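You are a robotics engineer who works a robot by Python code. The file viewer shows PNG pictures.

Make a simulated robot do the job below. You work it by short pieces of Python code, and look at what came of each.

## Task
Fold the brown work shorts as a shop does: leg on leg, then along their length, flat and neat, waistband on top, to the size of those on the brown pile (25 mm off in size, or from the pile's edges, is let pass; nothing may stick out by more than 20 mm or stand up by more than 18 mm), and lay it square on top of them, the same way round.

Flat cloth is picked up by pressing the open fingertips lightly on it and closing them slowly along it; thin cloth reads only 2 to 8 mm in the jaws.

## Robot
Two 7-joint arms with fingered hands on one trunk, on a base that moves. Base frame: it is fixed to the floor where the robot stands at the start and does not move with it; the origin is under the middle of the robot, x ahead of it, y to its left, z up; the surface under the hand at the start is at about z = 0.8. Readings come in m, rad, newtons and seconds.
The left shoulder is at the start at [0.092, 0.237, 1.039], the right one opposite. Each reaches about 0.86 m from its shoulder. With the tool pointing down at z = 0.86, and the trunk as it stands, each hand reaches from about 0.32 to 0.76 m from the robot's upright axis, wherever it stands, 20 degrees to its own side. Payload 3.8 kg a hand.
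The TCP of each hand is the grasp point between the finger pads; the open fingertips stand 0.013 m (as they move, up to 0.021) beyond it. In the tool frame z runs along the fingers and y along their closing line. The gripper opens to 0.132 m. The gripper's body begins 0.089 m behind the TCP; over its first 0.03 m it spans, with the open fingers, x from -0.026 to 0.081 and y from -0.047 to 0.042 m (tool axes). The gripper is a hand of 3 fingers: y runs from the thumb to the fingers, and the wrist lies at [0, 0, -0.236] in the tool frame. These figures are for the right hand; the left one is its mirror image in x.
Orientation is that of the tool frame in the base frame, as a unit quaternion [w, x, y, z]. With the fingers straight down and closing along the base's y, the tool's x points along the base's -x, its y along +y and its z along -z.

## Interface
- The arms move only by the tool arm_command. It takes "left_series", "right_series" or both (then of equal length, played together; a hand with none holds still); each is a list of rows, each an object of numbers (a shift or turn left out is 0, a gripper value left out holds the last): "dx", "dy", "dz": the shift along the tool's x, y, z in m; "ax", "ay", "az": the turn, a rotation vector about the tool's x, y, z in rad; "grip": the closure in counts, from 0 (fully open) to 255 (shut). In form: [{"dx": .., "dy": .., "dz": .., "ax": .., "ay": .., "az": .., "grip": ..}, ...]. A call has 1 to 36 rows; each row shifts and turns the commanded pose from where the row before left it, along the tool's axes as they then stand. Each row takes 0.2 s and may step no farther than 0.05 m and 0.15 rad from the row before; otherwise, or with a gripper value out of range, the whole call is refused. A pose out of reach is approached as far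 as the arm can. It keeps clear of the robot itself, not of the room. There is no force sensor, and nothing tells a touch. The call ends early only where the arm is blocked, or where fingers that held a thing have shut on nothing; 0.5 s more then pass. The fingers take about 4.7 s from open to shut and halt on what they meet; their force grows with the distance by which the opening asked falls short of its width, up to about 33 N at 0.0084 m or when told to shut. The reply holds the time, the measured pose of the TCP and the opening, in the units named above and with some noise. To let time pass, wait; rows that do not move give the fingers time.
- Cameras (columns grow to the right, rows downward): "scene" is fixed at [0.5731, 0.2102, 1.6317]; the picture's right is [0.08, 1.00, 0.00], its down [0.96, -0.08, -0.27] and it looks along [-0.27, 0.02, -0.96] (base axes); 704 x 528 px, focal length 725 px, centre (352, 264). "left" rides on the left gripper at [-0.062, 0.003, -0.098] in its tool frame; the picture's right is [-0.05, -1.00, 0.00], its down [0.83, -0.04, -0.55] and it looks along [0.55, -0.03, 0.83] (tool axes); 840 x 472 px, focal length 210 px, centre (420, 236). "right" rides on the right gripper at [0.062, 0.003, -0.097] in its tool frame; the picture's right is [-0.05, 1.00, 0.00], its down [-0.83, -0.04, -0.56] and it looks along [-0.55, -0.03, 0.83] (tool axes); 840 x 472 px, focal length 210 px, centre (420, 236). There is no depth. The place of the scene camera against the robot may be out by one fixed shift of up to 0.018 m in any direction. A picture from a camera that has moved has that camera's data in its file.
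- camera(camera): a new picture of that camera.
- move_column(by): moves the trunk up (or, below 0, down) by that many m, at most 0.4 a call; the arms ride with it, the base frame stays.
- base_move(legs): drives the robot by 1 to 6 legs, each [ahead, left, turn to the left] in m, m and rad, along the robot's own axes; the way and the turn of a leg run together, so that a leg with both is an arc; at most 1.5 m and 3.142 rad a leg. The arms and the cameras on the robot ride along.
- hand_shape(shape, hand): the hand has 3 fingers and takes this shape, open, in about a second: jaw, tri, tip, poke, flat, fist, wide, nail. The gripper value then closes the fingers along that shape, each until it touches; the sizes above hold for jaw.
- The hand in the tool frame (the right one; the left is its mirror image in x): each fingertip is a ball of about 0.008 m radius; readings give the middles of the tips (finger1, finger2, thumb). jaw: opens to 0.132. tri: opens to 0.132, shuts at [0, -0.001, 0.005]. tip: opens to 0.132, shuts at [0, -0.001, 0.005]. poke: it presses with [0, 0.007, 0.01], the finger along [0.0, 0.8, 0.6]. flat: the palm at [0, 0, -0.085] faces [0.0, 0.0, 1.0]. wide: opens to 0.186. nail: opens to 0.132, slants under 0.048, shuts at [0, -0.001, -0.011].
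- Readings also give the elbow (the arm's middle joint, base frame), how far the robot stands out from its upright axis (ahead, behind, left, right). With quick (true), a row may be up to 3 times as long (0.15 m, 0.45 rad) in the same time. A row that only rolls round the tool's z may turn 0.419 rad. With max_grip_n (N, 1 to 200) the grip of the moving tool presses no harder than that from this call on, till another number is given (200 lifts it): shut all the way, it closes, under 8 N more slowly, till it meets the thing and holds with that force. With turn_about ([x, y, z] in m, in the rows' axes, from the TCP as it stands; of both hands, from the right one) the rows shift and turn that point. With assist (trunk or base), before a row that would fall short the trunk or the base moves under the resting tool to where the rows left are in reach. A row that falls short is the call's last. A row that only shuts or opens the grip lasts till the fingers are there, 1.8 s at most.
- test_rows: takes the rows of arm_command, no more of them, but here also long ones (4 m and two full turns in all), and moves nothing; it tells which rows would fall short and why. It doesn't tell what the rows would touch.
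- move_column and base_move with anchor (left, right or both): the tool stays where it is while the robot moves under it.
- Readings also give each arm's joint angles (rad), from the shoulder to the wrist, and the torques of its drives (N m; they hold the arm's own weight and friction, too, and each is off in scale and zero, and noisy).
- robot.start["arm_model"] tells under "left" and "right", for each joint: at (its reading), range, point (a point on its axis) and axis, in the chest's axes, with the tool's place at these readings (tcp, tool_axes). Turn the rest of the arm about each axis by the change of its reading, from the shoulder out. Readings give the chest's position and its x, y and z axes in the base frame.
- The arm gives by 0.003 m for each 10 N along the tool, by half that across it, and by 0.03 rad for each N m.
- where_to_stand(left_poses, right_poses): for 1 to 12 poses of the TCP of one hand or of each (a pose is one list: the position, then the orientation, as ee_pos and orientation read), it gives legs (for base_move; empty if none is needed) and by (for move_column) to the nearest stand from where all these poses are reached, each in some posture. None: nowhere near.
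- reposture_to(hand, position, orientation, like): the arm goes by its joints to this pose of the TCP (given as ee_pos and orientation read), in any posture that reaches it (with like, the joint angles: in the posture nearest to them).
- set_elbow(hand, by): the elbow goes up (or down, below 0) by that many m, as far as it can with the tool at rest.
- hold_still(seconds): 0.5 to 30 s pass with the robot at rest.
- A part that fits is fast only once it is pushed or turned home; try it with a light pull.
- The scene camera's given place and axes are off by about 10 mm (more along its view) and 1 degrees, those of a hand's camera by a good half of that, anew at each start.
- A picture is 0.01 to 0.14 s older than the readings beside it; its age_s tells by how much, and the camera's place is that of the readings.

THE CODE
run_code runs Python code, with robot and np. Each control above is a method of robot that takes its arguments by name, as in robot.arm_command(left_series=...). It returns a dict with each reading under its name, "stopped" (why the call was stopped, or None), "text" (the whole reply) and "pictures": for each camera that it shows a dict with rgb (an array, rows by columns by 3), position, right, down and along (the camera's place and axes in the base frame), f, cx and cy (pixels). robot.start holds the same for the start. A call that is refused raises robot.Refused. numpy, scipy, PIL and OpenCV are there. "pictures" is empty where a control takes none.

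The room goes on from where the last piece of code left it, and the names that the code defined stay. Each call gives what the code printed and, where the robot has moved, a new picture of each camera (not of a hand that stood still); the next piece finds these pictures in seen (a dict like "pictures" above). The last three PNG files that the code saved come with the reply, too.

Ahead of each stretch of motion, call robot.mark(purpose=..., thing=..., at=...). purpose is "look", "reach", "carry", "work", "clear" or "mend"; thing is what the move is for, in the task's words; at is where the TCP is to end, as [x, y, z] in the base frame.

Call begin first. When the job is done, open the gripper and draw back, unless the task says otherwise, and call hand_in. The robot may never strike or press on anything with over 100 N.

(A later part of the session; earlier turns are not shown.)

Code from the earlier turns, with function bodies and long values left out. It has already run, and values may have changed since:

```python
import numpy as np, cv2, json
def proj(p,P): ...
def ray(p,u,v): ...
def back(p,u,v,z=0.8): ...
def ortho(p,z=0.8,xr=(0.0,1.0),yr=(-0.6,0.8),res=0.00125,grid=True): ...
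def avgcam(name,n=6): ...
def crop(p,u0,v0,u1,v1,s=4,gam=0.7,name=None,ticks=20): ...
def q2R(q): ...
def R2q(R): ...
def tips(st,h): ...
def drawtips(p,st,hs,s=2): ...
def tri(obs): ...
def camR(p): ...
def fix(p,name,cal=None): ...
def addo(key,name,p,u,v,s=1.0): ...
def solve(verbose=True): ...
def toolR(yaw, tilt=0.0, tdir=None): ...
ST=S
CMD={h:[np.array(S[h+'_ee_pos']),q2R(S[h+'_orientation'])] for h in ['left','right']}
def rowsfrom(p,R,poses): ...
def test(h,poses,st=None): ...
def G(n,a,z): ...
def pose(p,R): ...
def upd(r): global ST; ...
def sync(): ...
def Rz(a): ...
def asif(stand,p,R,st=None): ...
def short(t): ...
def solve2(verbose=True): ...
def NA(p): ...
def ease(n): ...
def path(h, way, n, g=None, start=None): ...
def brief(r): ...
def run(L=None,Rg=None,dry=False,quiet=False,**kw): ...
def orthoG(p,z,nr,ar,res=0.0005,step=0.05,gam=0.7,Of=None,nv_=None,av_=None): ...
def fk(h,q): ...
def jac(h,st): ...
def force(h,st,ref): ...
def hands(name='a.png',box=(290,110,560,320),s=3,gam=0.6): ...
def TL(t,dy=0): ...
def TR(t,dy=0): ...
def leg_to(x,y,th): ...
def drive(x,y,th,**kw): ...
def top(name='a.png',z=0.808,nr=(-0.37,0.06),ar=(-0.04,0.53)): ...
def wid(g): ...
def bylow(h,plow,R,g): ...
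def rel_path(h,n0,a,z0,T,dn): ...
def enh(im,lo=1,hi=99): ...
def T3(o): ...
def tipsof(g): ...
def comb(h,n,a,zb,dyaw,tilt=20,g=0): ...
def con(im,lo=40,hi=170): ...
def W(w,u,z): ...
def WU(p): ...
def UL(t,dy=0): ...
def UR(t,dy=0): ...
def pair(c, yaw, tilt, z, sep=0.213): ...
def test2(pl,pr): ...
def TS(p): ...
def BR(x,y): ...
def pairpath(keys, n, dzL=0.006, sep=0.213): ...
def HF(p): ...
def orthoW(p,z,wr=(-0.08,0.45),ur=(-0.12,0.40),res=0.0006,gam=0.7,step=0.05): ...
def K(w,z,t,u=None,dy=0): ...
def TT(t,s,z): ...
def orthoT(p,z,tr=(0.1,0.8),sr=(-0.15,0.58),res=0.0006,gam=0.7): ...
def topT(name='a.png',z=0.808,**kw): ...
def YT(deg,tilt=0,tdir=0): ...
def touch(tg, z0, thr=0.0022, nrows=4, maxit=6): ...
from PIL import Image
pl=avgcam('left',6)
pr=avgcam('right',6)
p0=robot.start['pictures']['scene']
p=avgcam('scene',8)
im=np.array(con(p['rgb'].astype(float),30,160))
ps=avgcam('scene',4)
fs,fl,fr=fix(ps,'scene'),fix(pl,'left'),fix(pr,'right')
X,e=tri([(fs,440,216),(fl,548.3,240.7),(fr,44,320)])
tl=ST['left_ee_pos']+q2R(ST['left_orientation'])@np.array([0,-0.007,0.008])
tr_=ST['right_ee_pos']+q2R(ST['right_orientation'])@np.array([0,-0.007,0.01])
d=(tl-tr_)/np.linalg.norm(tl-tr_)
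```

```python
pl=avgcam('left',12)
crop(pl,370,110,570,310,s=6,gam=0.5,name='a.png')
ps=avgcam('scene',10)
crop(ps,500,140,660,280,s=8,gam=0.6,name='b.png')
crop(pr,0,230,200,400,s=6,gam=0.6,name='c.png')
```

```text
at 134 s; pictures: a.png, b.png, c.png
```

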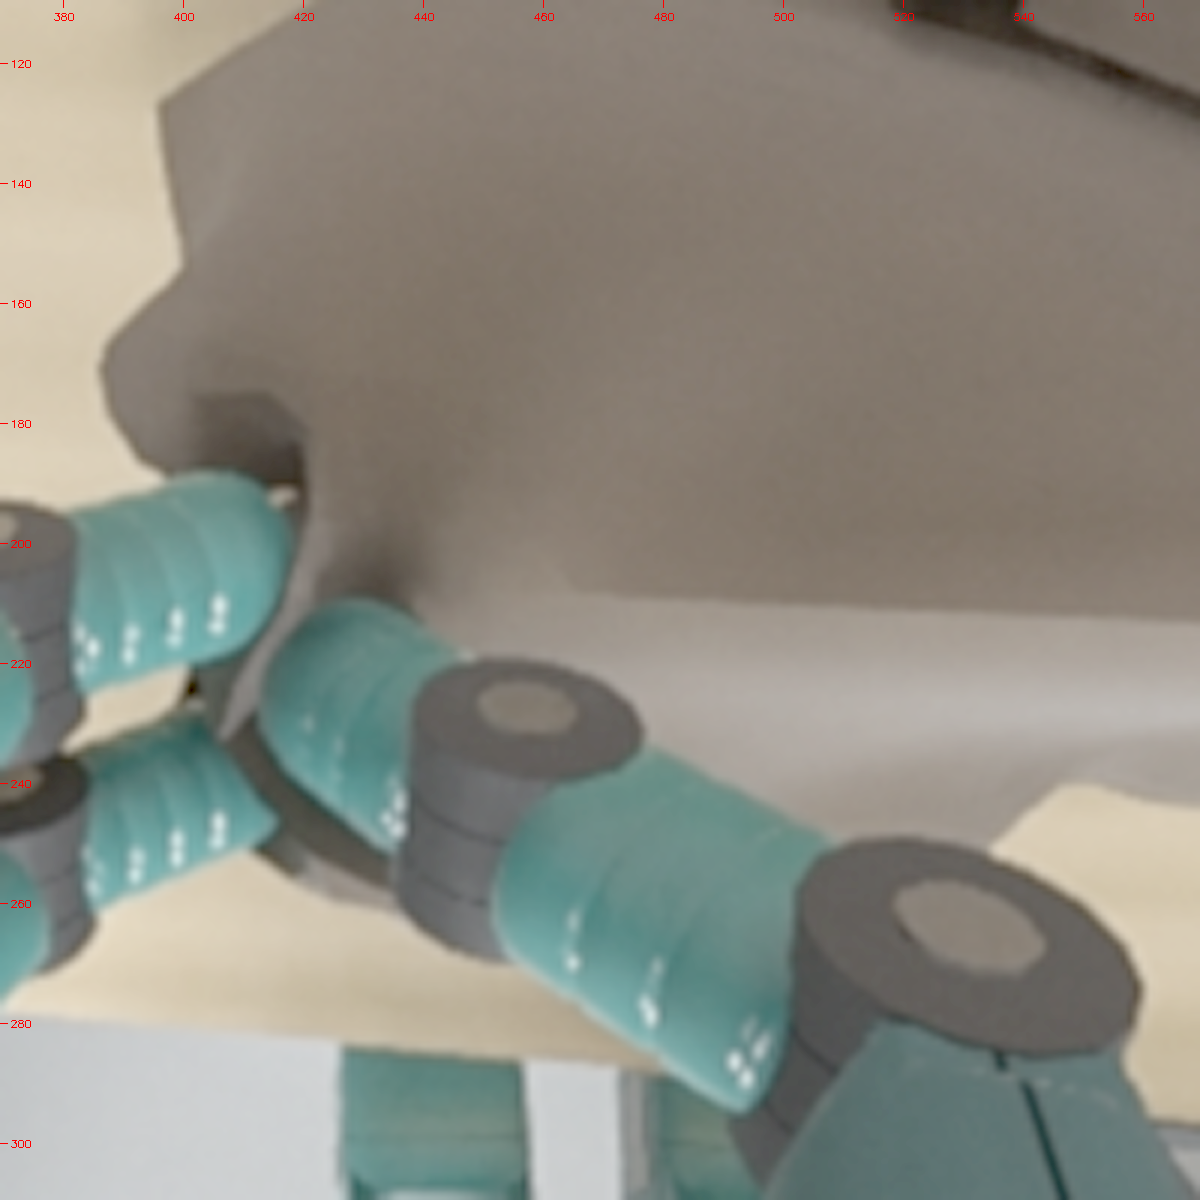

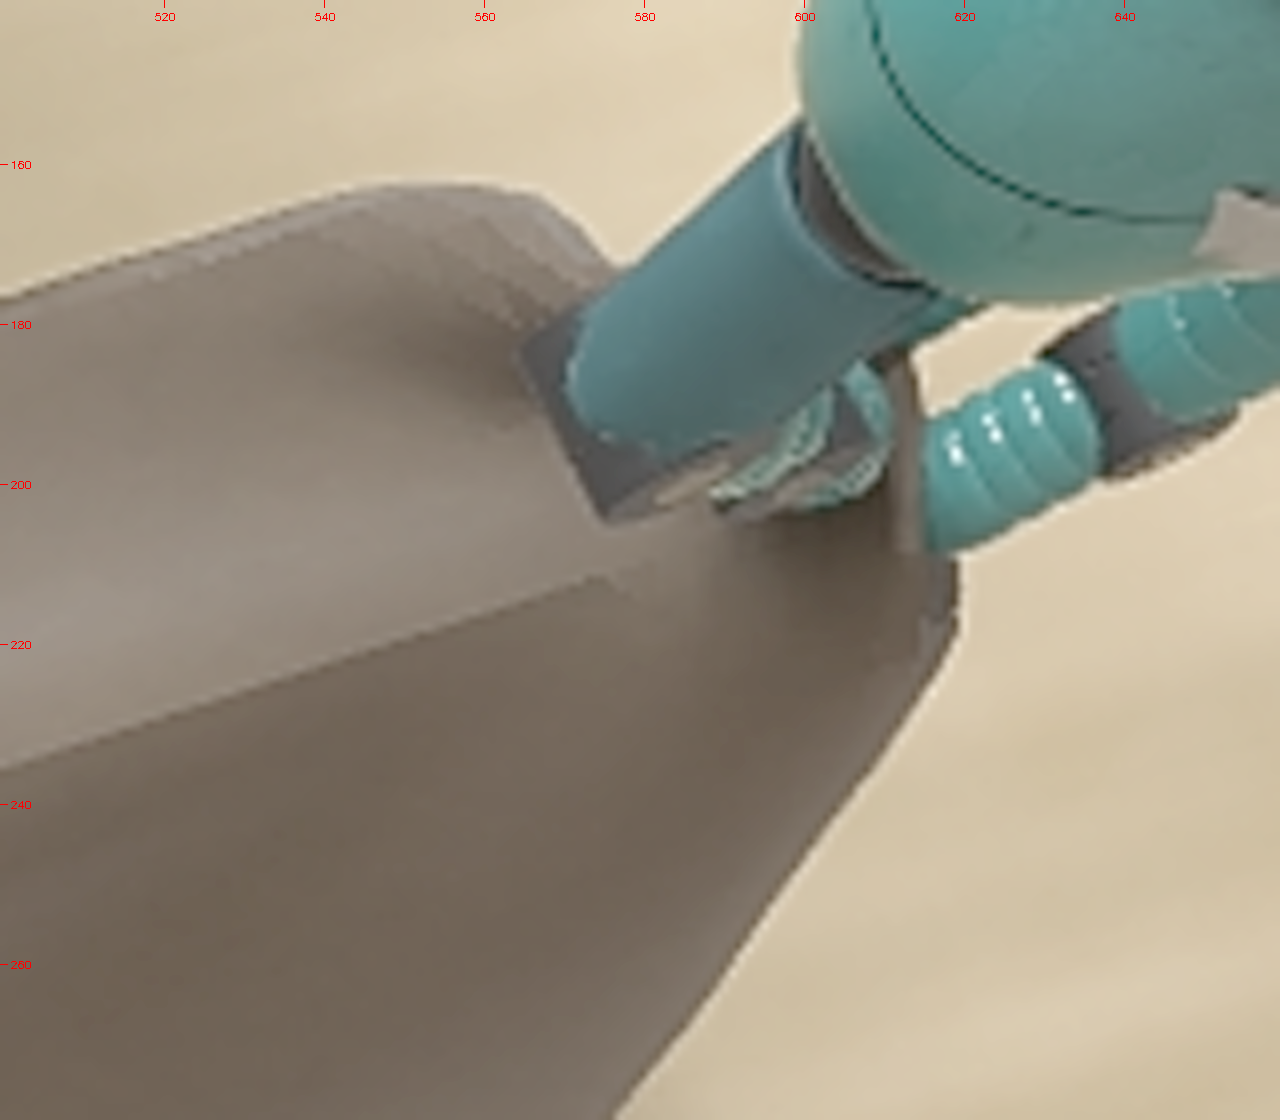

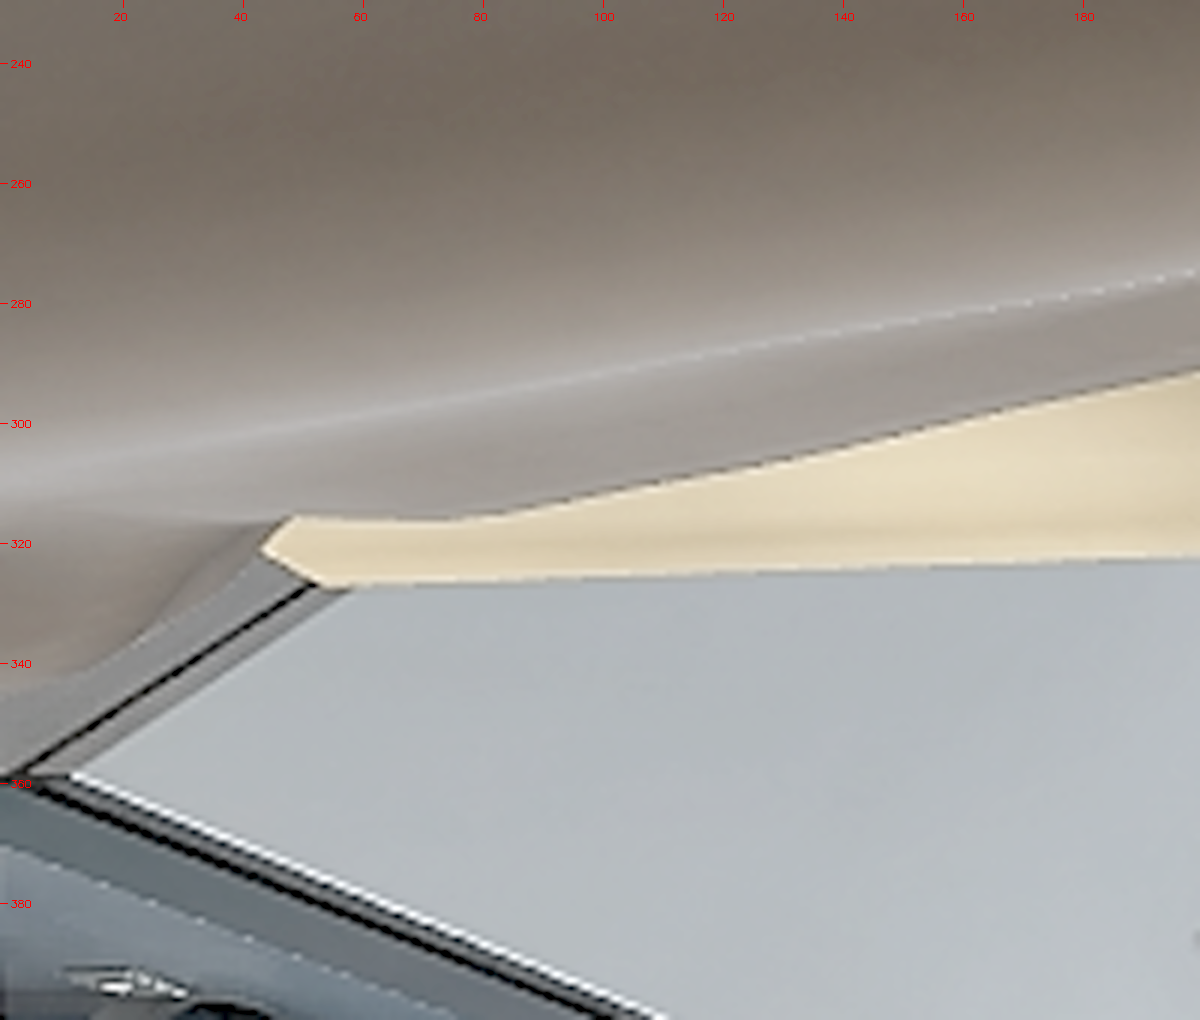

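```python
L=path('left',[(TT(0.36,0.374,0.965),YT(95)),(TT(0.292,0.372,0.89),YT(95)),(TT(0.286,0.371,0.855),YT(95)),(TT(0.288,0.371,0.828),YT(95))],12,g=255)
Rg=path('right',[(TT(0.41,-0.028,0.915),YT(-90)),(TT(0.364,-0.026,0.872),YT(-90)),(TT(0.359,-0.026,0.845),YT(-90)),(TT(0.361,-0.026,0.823),YT(-90))],12,g=255)
print(short(test2(L,Rg)))
print([round(float(np.linalg.norm(a[0]-b_[0])),3) for a,b_ in zip(L,Rg)])
print([TS(a[0]) for a in L][-5:],[TS(a[0]) for a in Rg][-5:])
```

```text
every row is in reach
[0.413, 0.412, 0.411, 0.409, 0.408, 0.407, 0.406, 0.405, 0.405, 0.404, 0.404, 0.404]
[array([0.299, 0.372, 0.906]), array([0.29 , 0.372, 0.884]), array([0.286, 0.371, 0.861]), array([0.286, 0.371, 0.842]), array([0.288, 0.371, 0.828])] [array([ 0.365, -0.026,  0.876]), array([ 0.361, -0.026,  0.86 ]), array([ 0.359, -0.026,  0.845]), array([ 0.359, -0.026,  0.832]), array([ 0.361, -0.026,  0.823])]
at 134 s; pictures: scene
```

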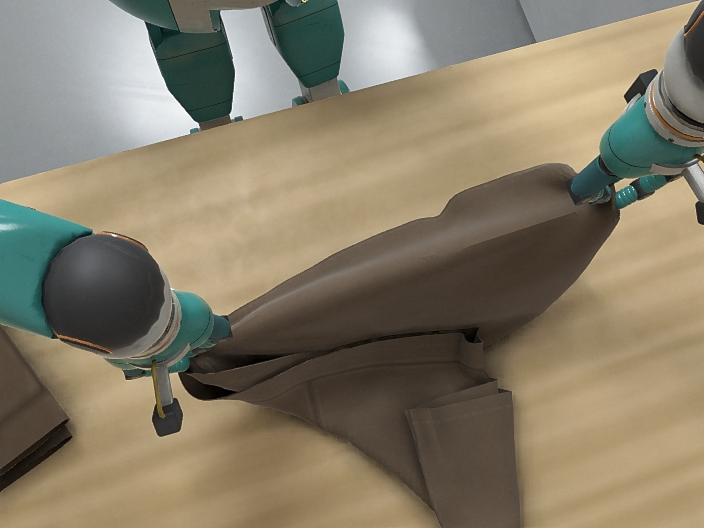

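```python
robot.mark(purpose="mend", thing="brown work shorts", at=[float(v) for v in L[-1][0]])
r=run(L,Rg,max_grip_n=22)
topT('a.png')
hands('b.png')
```

```text
t=136.7 stopped=None base=[-0.0682, 0.1153, 0.282] chest=[-0.0548, 0.1206, 1.1468]
 left p=[0.2064, 0.4209, 0.8284] err=[ 1.5 -1.7  0.4] rot=[-0.001 -0.004 -0.005] w=0.0038 tips=[[-0.0111, 0.0069, 0.0035], [0.0112, 0.0075, 0.0033], [-0.0003, -0.0066, 0.0008]]
    q=[1.464, 1.314, -1.428, 2.318, -1.791, 1.286, -0.192] tq=[10.37, 6.14, 5.88, 1.12, -0.11, -0.1, -0.01] elbow=[0.048, 0.659, 1.154]
 right p=[0.3588, 0.0474, 0.8222] err=[ 0.2 -1.9 -0.8] rot=[ 0.    -0.002  0.004] w=0.0018 tips=[[0.0124, 0.0063, 0.0039], [-0.0115, 0.0073, 0.0048], [0.0002, -0.0055, 0.0023]]
    q=[1.892, 1.138, -1.902, 2.138, -1.66, 1.019, -0.124] tq=[12.56, 4.8, 4.95, 0.04, 0.1, -0.1, 0.11] elbow=[0.351, -0.206, 1.2169]
at 137 s; pictures: scene, right, left, a.png, b.png
```

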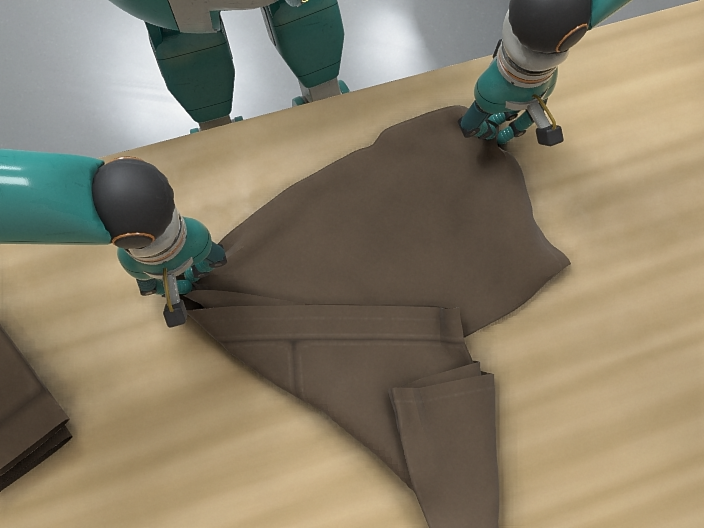

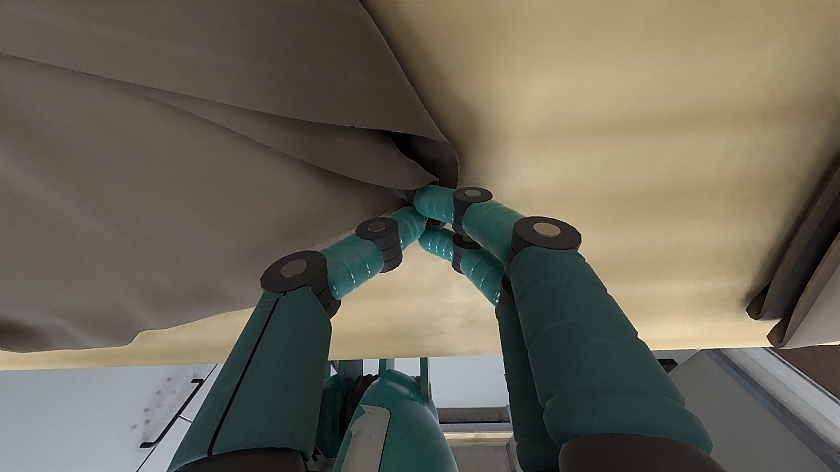

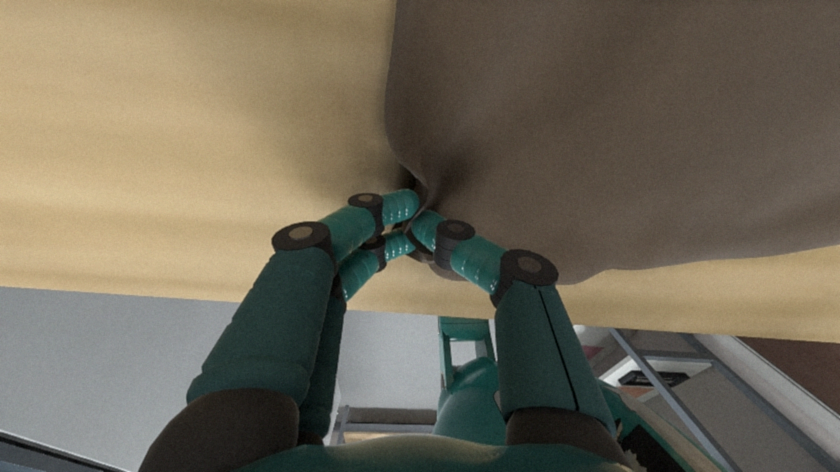

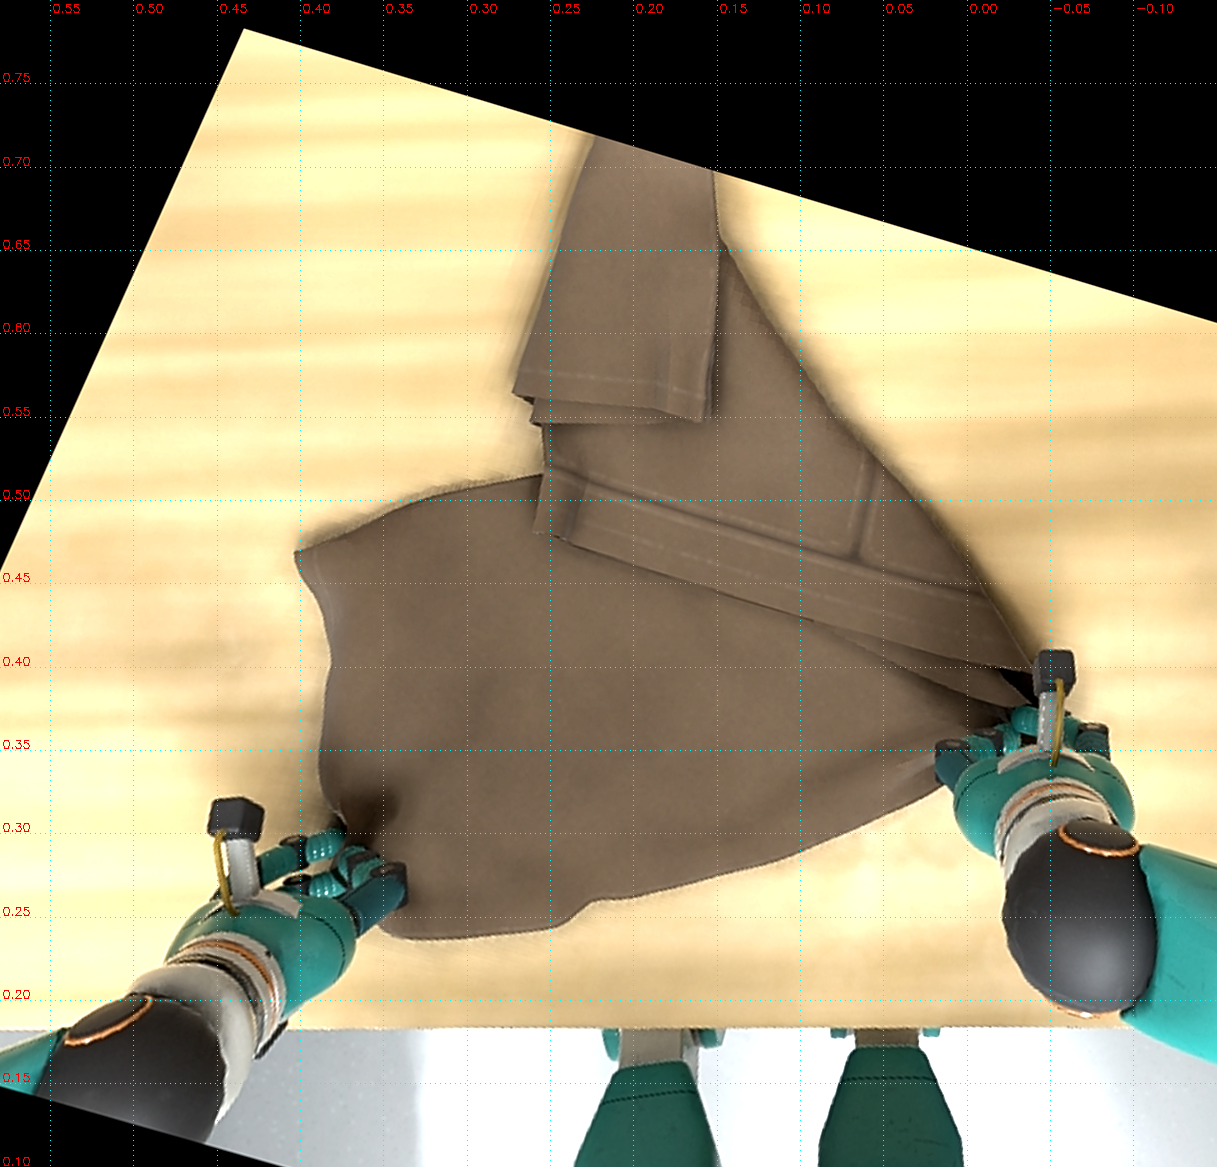

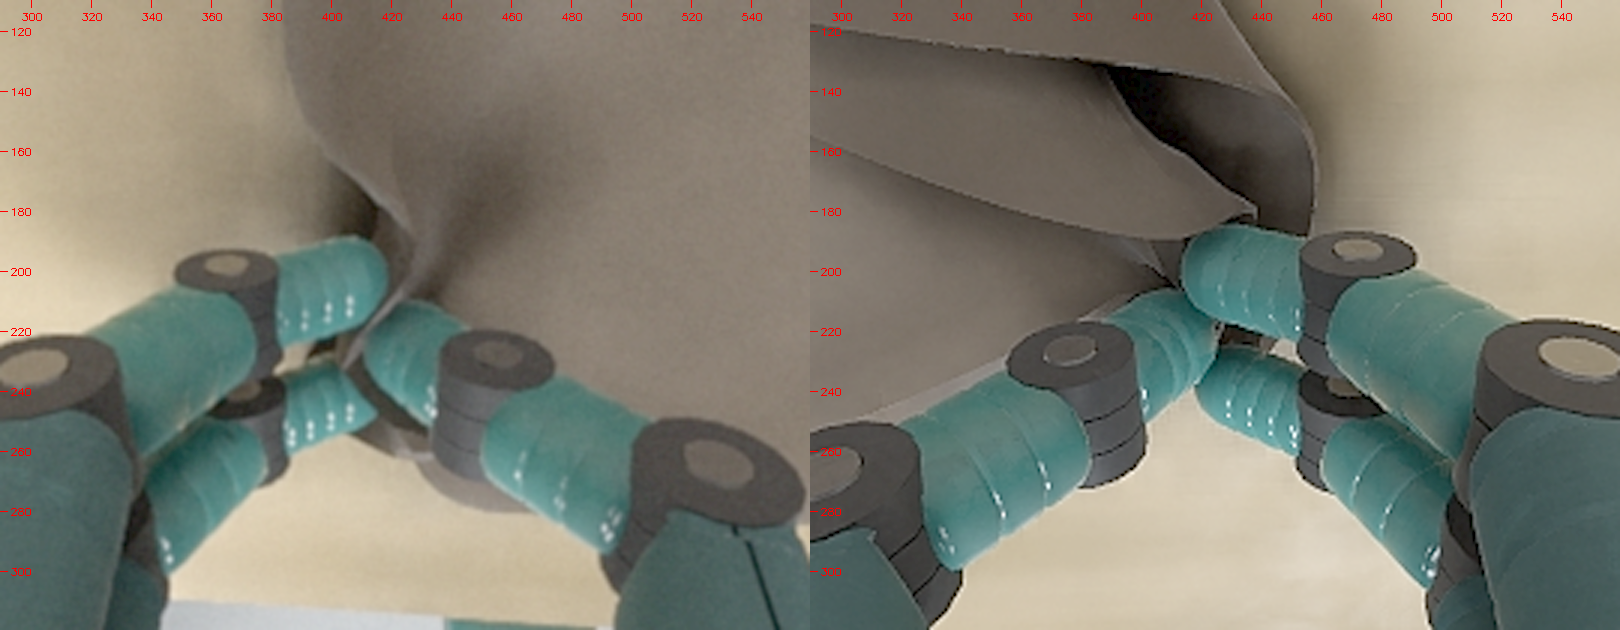

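```python
print(wid(195),wid(210),wid(200))
c0=CMD['left']
L=[(c0[0].copy(),c0[1].copy(),g) for g in (240,228,216,205)]
L+=path('left',[(TT(0.292,0.372,0.87),YT(97)),(TT(0.42,0.29,0.915),YT(140)),(TT(0.565,0.172,0.895),YT(180))],15,g=195)
print(short(robot.test_rows(left_series=rowsfrom(*CMD['left'],L))['text']))
print(ST['left_joint angles'], ST["left joints allow a turn about the tool's z of"])
```

```text
0.031058823529411774 0.02329411764705883 0.02847058823529412
every row is in reach
[1.464, 1.314, -1.428, 2.318, -1.791, 1.286, -0.192] [2.793, -3.142]
at 137 s; pictures: scene
```

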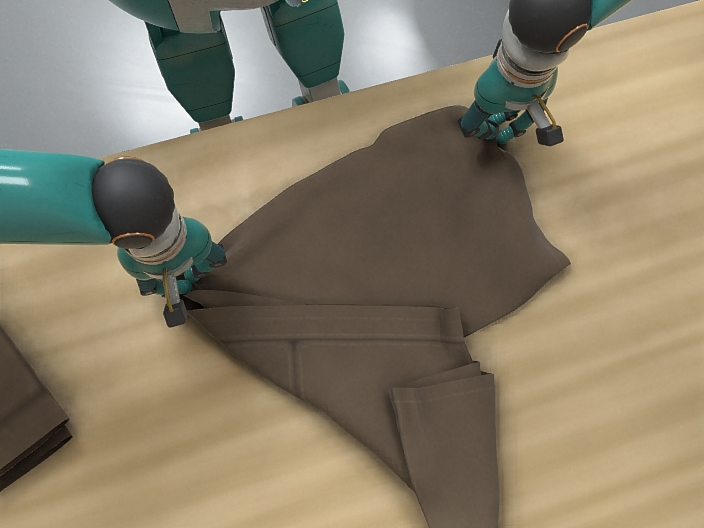

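```python
robot.mark(purpose="mend", thing="brown work shorts", at=[float(v) for v in TT(0.31,0.385,0.885)])
L=[(TT(0.288,0.371+d,0.828),YT(95),g) for d,g in ((0.0,240),(0.002,228),(0.005,216),(0.008,205))]
L+=path('left',[(TT(0.292,0.382,0.855),YT(95)),(TT(0.31,0.385,0.885),YT(98))],4,g=195,start=(L[-1][0],L[-1][1]))
r=run(L,None)
topT('a.png')
pl=avgcam('left',8)
crop(pl,240,0,640,320,s=4,gam=0.55,name='b.png')
```

```text
t=138.8 stopped=None base=[-0.0682, 0.1153, 0.282] chest=[-0.0548, 0.1206, 1.1468]
 left p=[0.2249, 0.4395, 0.8854] err=[ 1.3 -1.3  0.4] rot=[-0.004 -0.001  0.001] w=0.0301 tips=[[-0.0119, 0.0221, 0.0065], [0.0126, 0.0238, 0.005], [-0.0001, -0.0252, 0.0043]]
    q=[1.557, 1.391, -1.337, 2.276, -1.6, 1.36, -0.257] tq=[10.88, 4.95, 6.23, -0.16, -0.1, 0.07, -0.05] elbow=[0.0341, 0.6629, 1.1839]
 right p=[0.3588, 0.0473, 0.8223] err=[ 0.2 -2.  -0.7] rot=[ 0.    -0.002  0.004] w=0.0018 tips=[[0.0124, 0.0063, 0.0039], [-0.0115, 0.0073, 0.0048], [0.0002, -0.0055, 0.0023]]
    q=[1.892, 1.138, -1.902, 2.14, -1.66, 1.019, -0.124] tq=[12.86, 3.93, 4.93, 0.4, 0.21, -0.02, 0.13] elbow=[0.351, -0.2071, 1.2171]
at 139 s; pictures: scene, left, a.png, b.png
```

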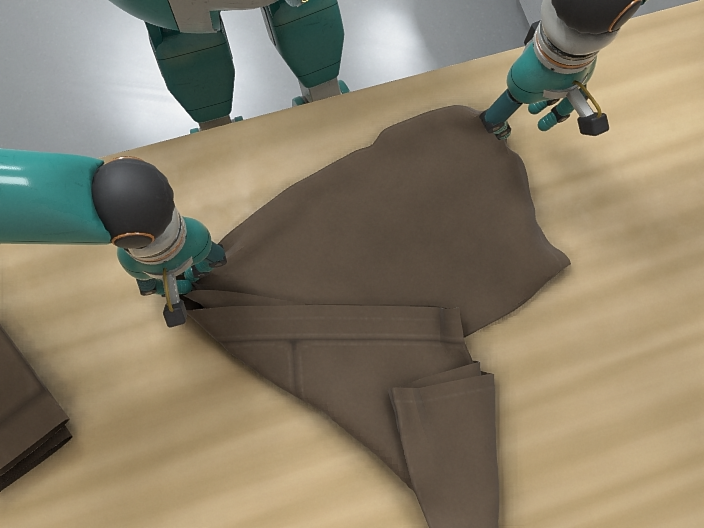

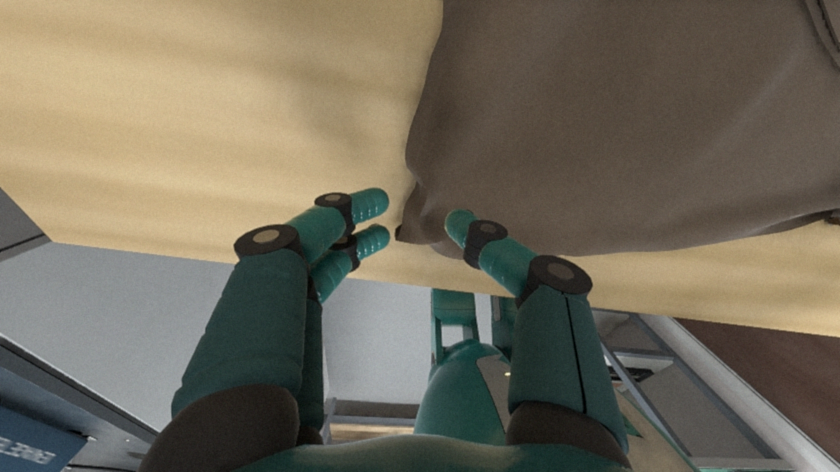

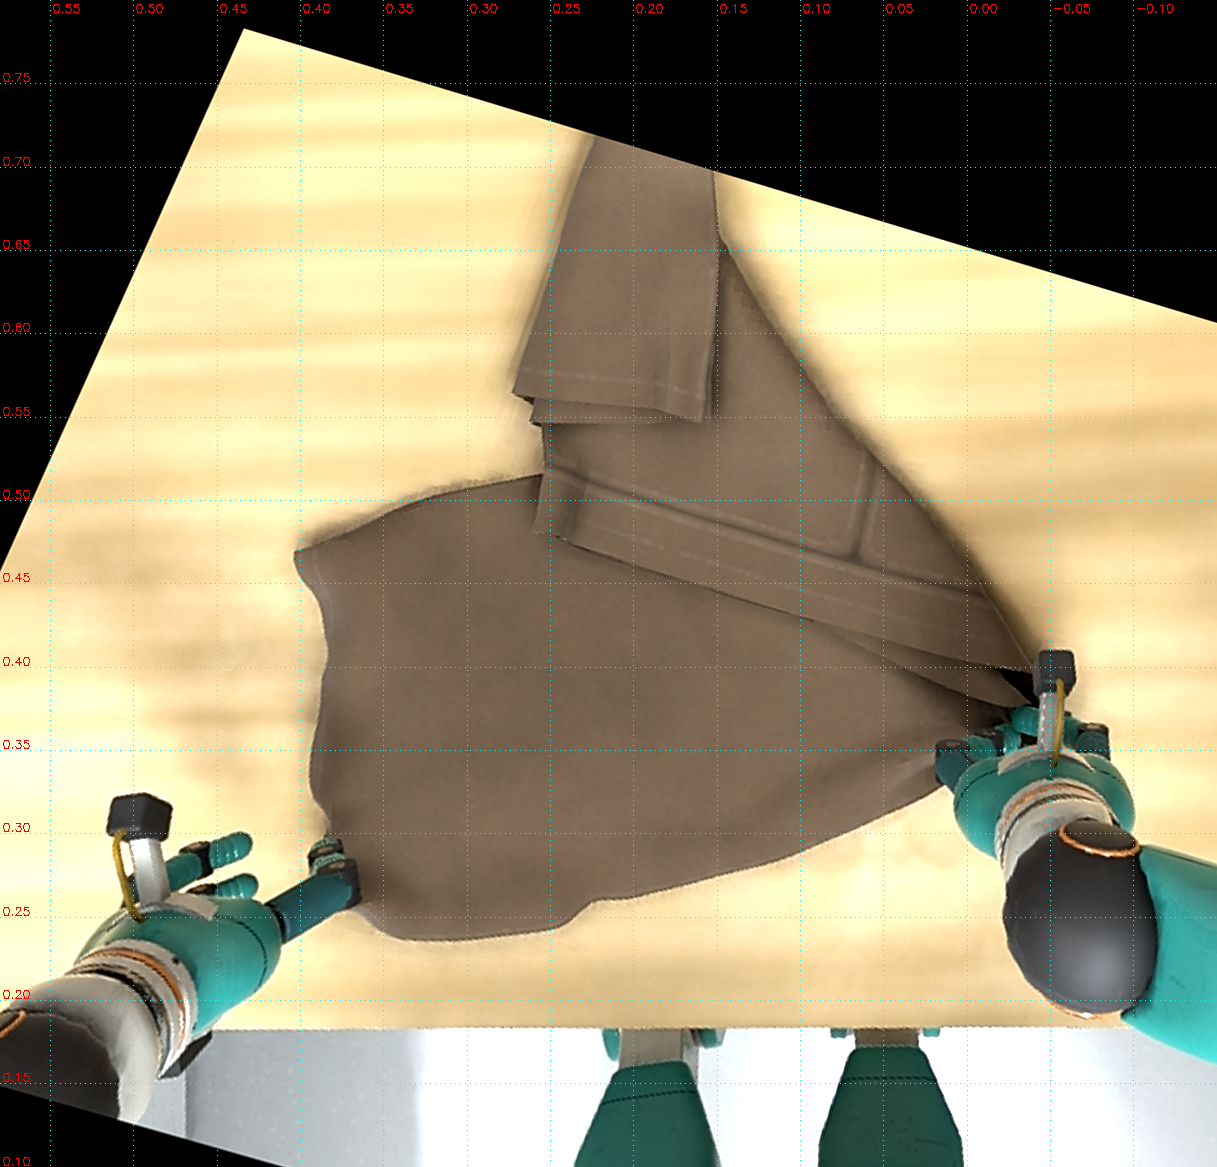

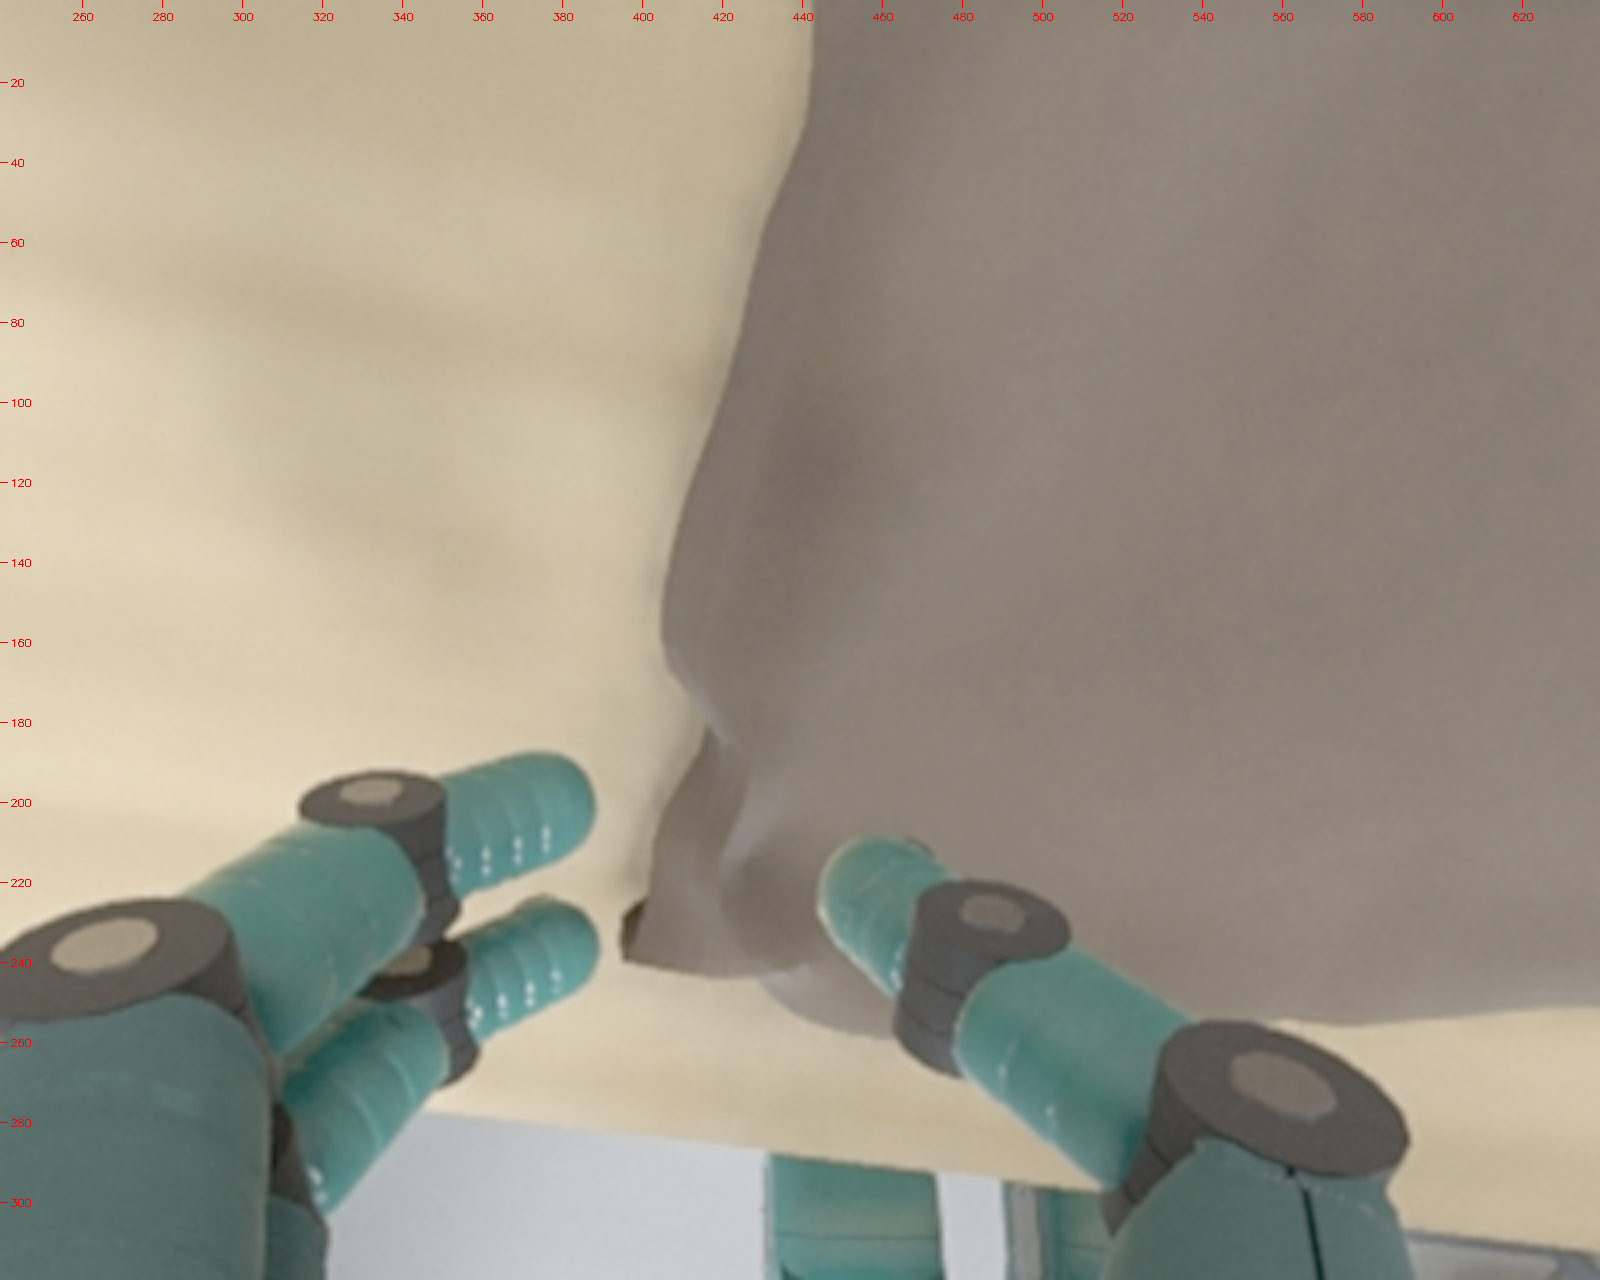

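```python
ps=avgcam('scene',10)
crop(ps,430,90,600,350,s=5,gam=0.6,name='a.png')
fl=fix(pl,'left')
for uv in [(395,238),(402,222),(417,183),(430,244),(405,150),(440,30),(463,258)]:
    print(uv,TS(back(fl,*uv,z=0.807)))
im=orthoT(fl,0.807,tr=(0.18,0.56),sr=(0.15,0.5),res=0.0004,gam=0.55)
print(type(im))
try:
    im.save('b.png')
except Exception as e:
    Image.fromarray(np.array(im).astype(np.uint8)).save('b.png')
```

```text
(395, 238) [0.247 0.396 0.807]
(402, 222) [0.267 0.391 0.807]
(417, 183) [0.308 0.384 0.807]
(430, 244) [0.246 0.359 0.807]
(405, 150) [0.333 0.398 0.807]
(440, 30) [0.405 0.387 0.807]
(463, 258) [0.235 0.32  0.807]
<class 'numpy.ndarray'>
at 139 s; pictures: a.png, b.png
```

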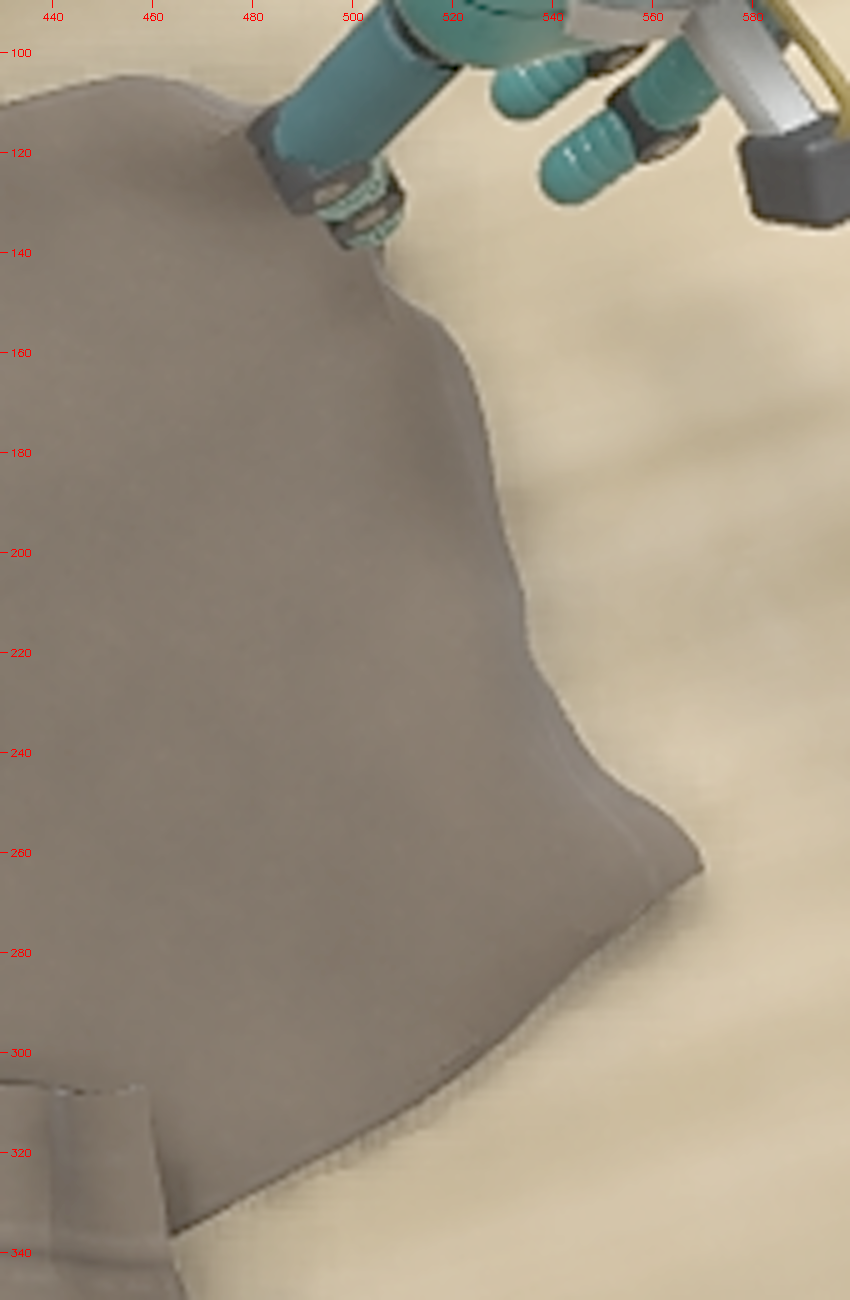

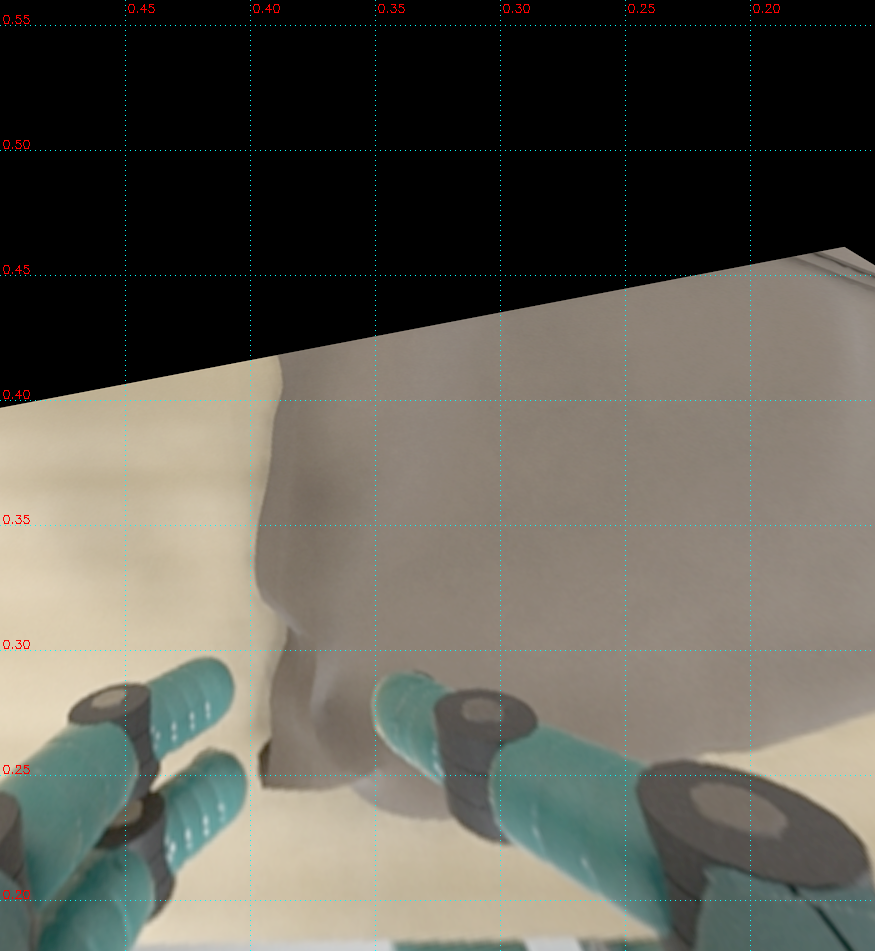

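```python
L=path('left',[(TT(0.43,0.30,0.915),YT(138)),(TT(0.565,0.172,0.895),YT(180))],13,g=200)
print(short(robot.test_rows(left_series=rowsfrom(*CMD['left'],L))['text']))
robot.mark(purpose="mend", thing="brown work shorts", at=[float(v) for v in L[-1][0]])
r=run(L,None)
pl=avgcam('left',8)
crop(pl,220,0,620,320,s=4,gam=0.55,name='b.png')
pr=avgcam('right',8)
crop(pr,0,0,400,240,s=4,gam=0.55,name='c.png')
```

```text
every row is in reach
t=142.5 stopped=None base=[-0.0682, 0.1153, 0.282] chest=[-0.056, 0.1205, 1.1481]
 left p=[0.5187, 0.2842, 0.8937] err=[ 1.6 -1.1 -1.3] rot=[-0.001 -0.002 -0.   ] w=0.0283 tips=[[-0.0117, 0.0225, 0.0064], [0.0127, 0.0231, 0.0054], [0.0002, -0.0242, 0.0043]]
    q=[1.84, 0.318, -1.358, 0.717, -1.531, 1.499, 0.707] tq=[19.13, 5.08, 4.52, -0.19, -0.05, -0.07, -0.01] elbow=[0.2439, 0.4001, 1.1501]
 right p=[0.3588, 0.0473, 0.8223] err=[ 0.2 -2.  -0.7] rot=[ 0.    -0.002  0.004] w=0.0018 tips=[[0.0124, 0.0063, 0.0039], [-0.0115, 0.0073, 0.0048], [0.0002, -0.0055, 0.0023]]
    q=[1.885, 1.134, -1.904, 2.135, -1.662, 1.016, -0.124] tq=[12.58, 5.03, 5.27, 0.0, 0.19, -0.03, 0.13] elbow=[0.3509, -0.206, 1.217]
at 143 s; pictures: scene, left, b.png, c.png
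```

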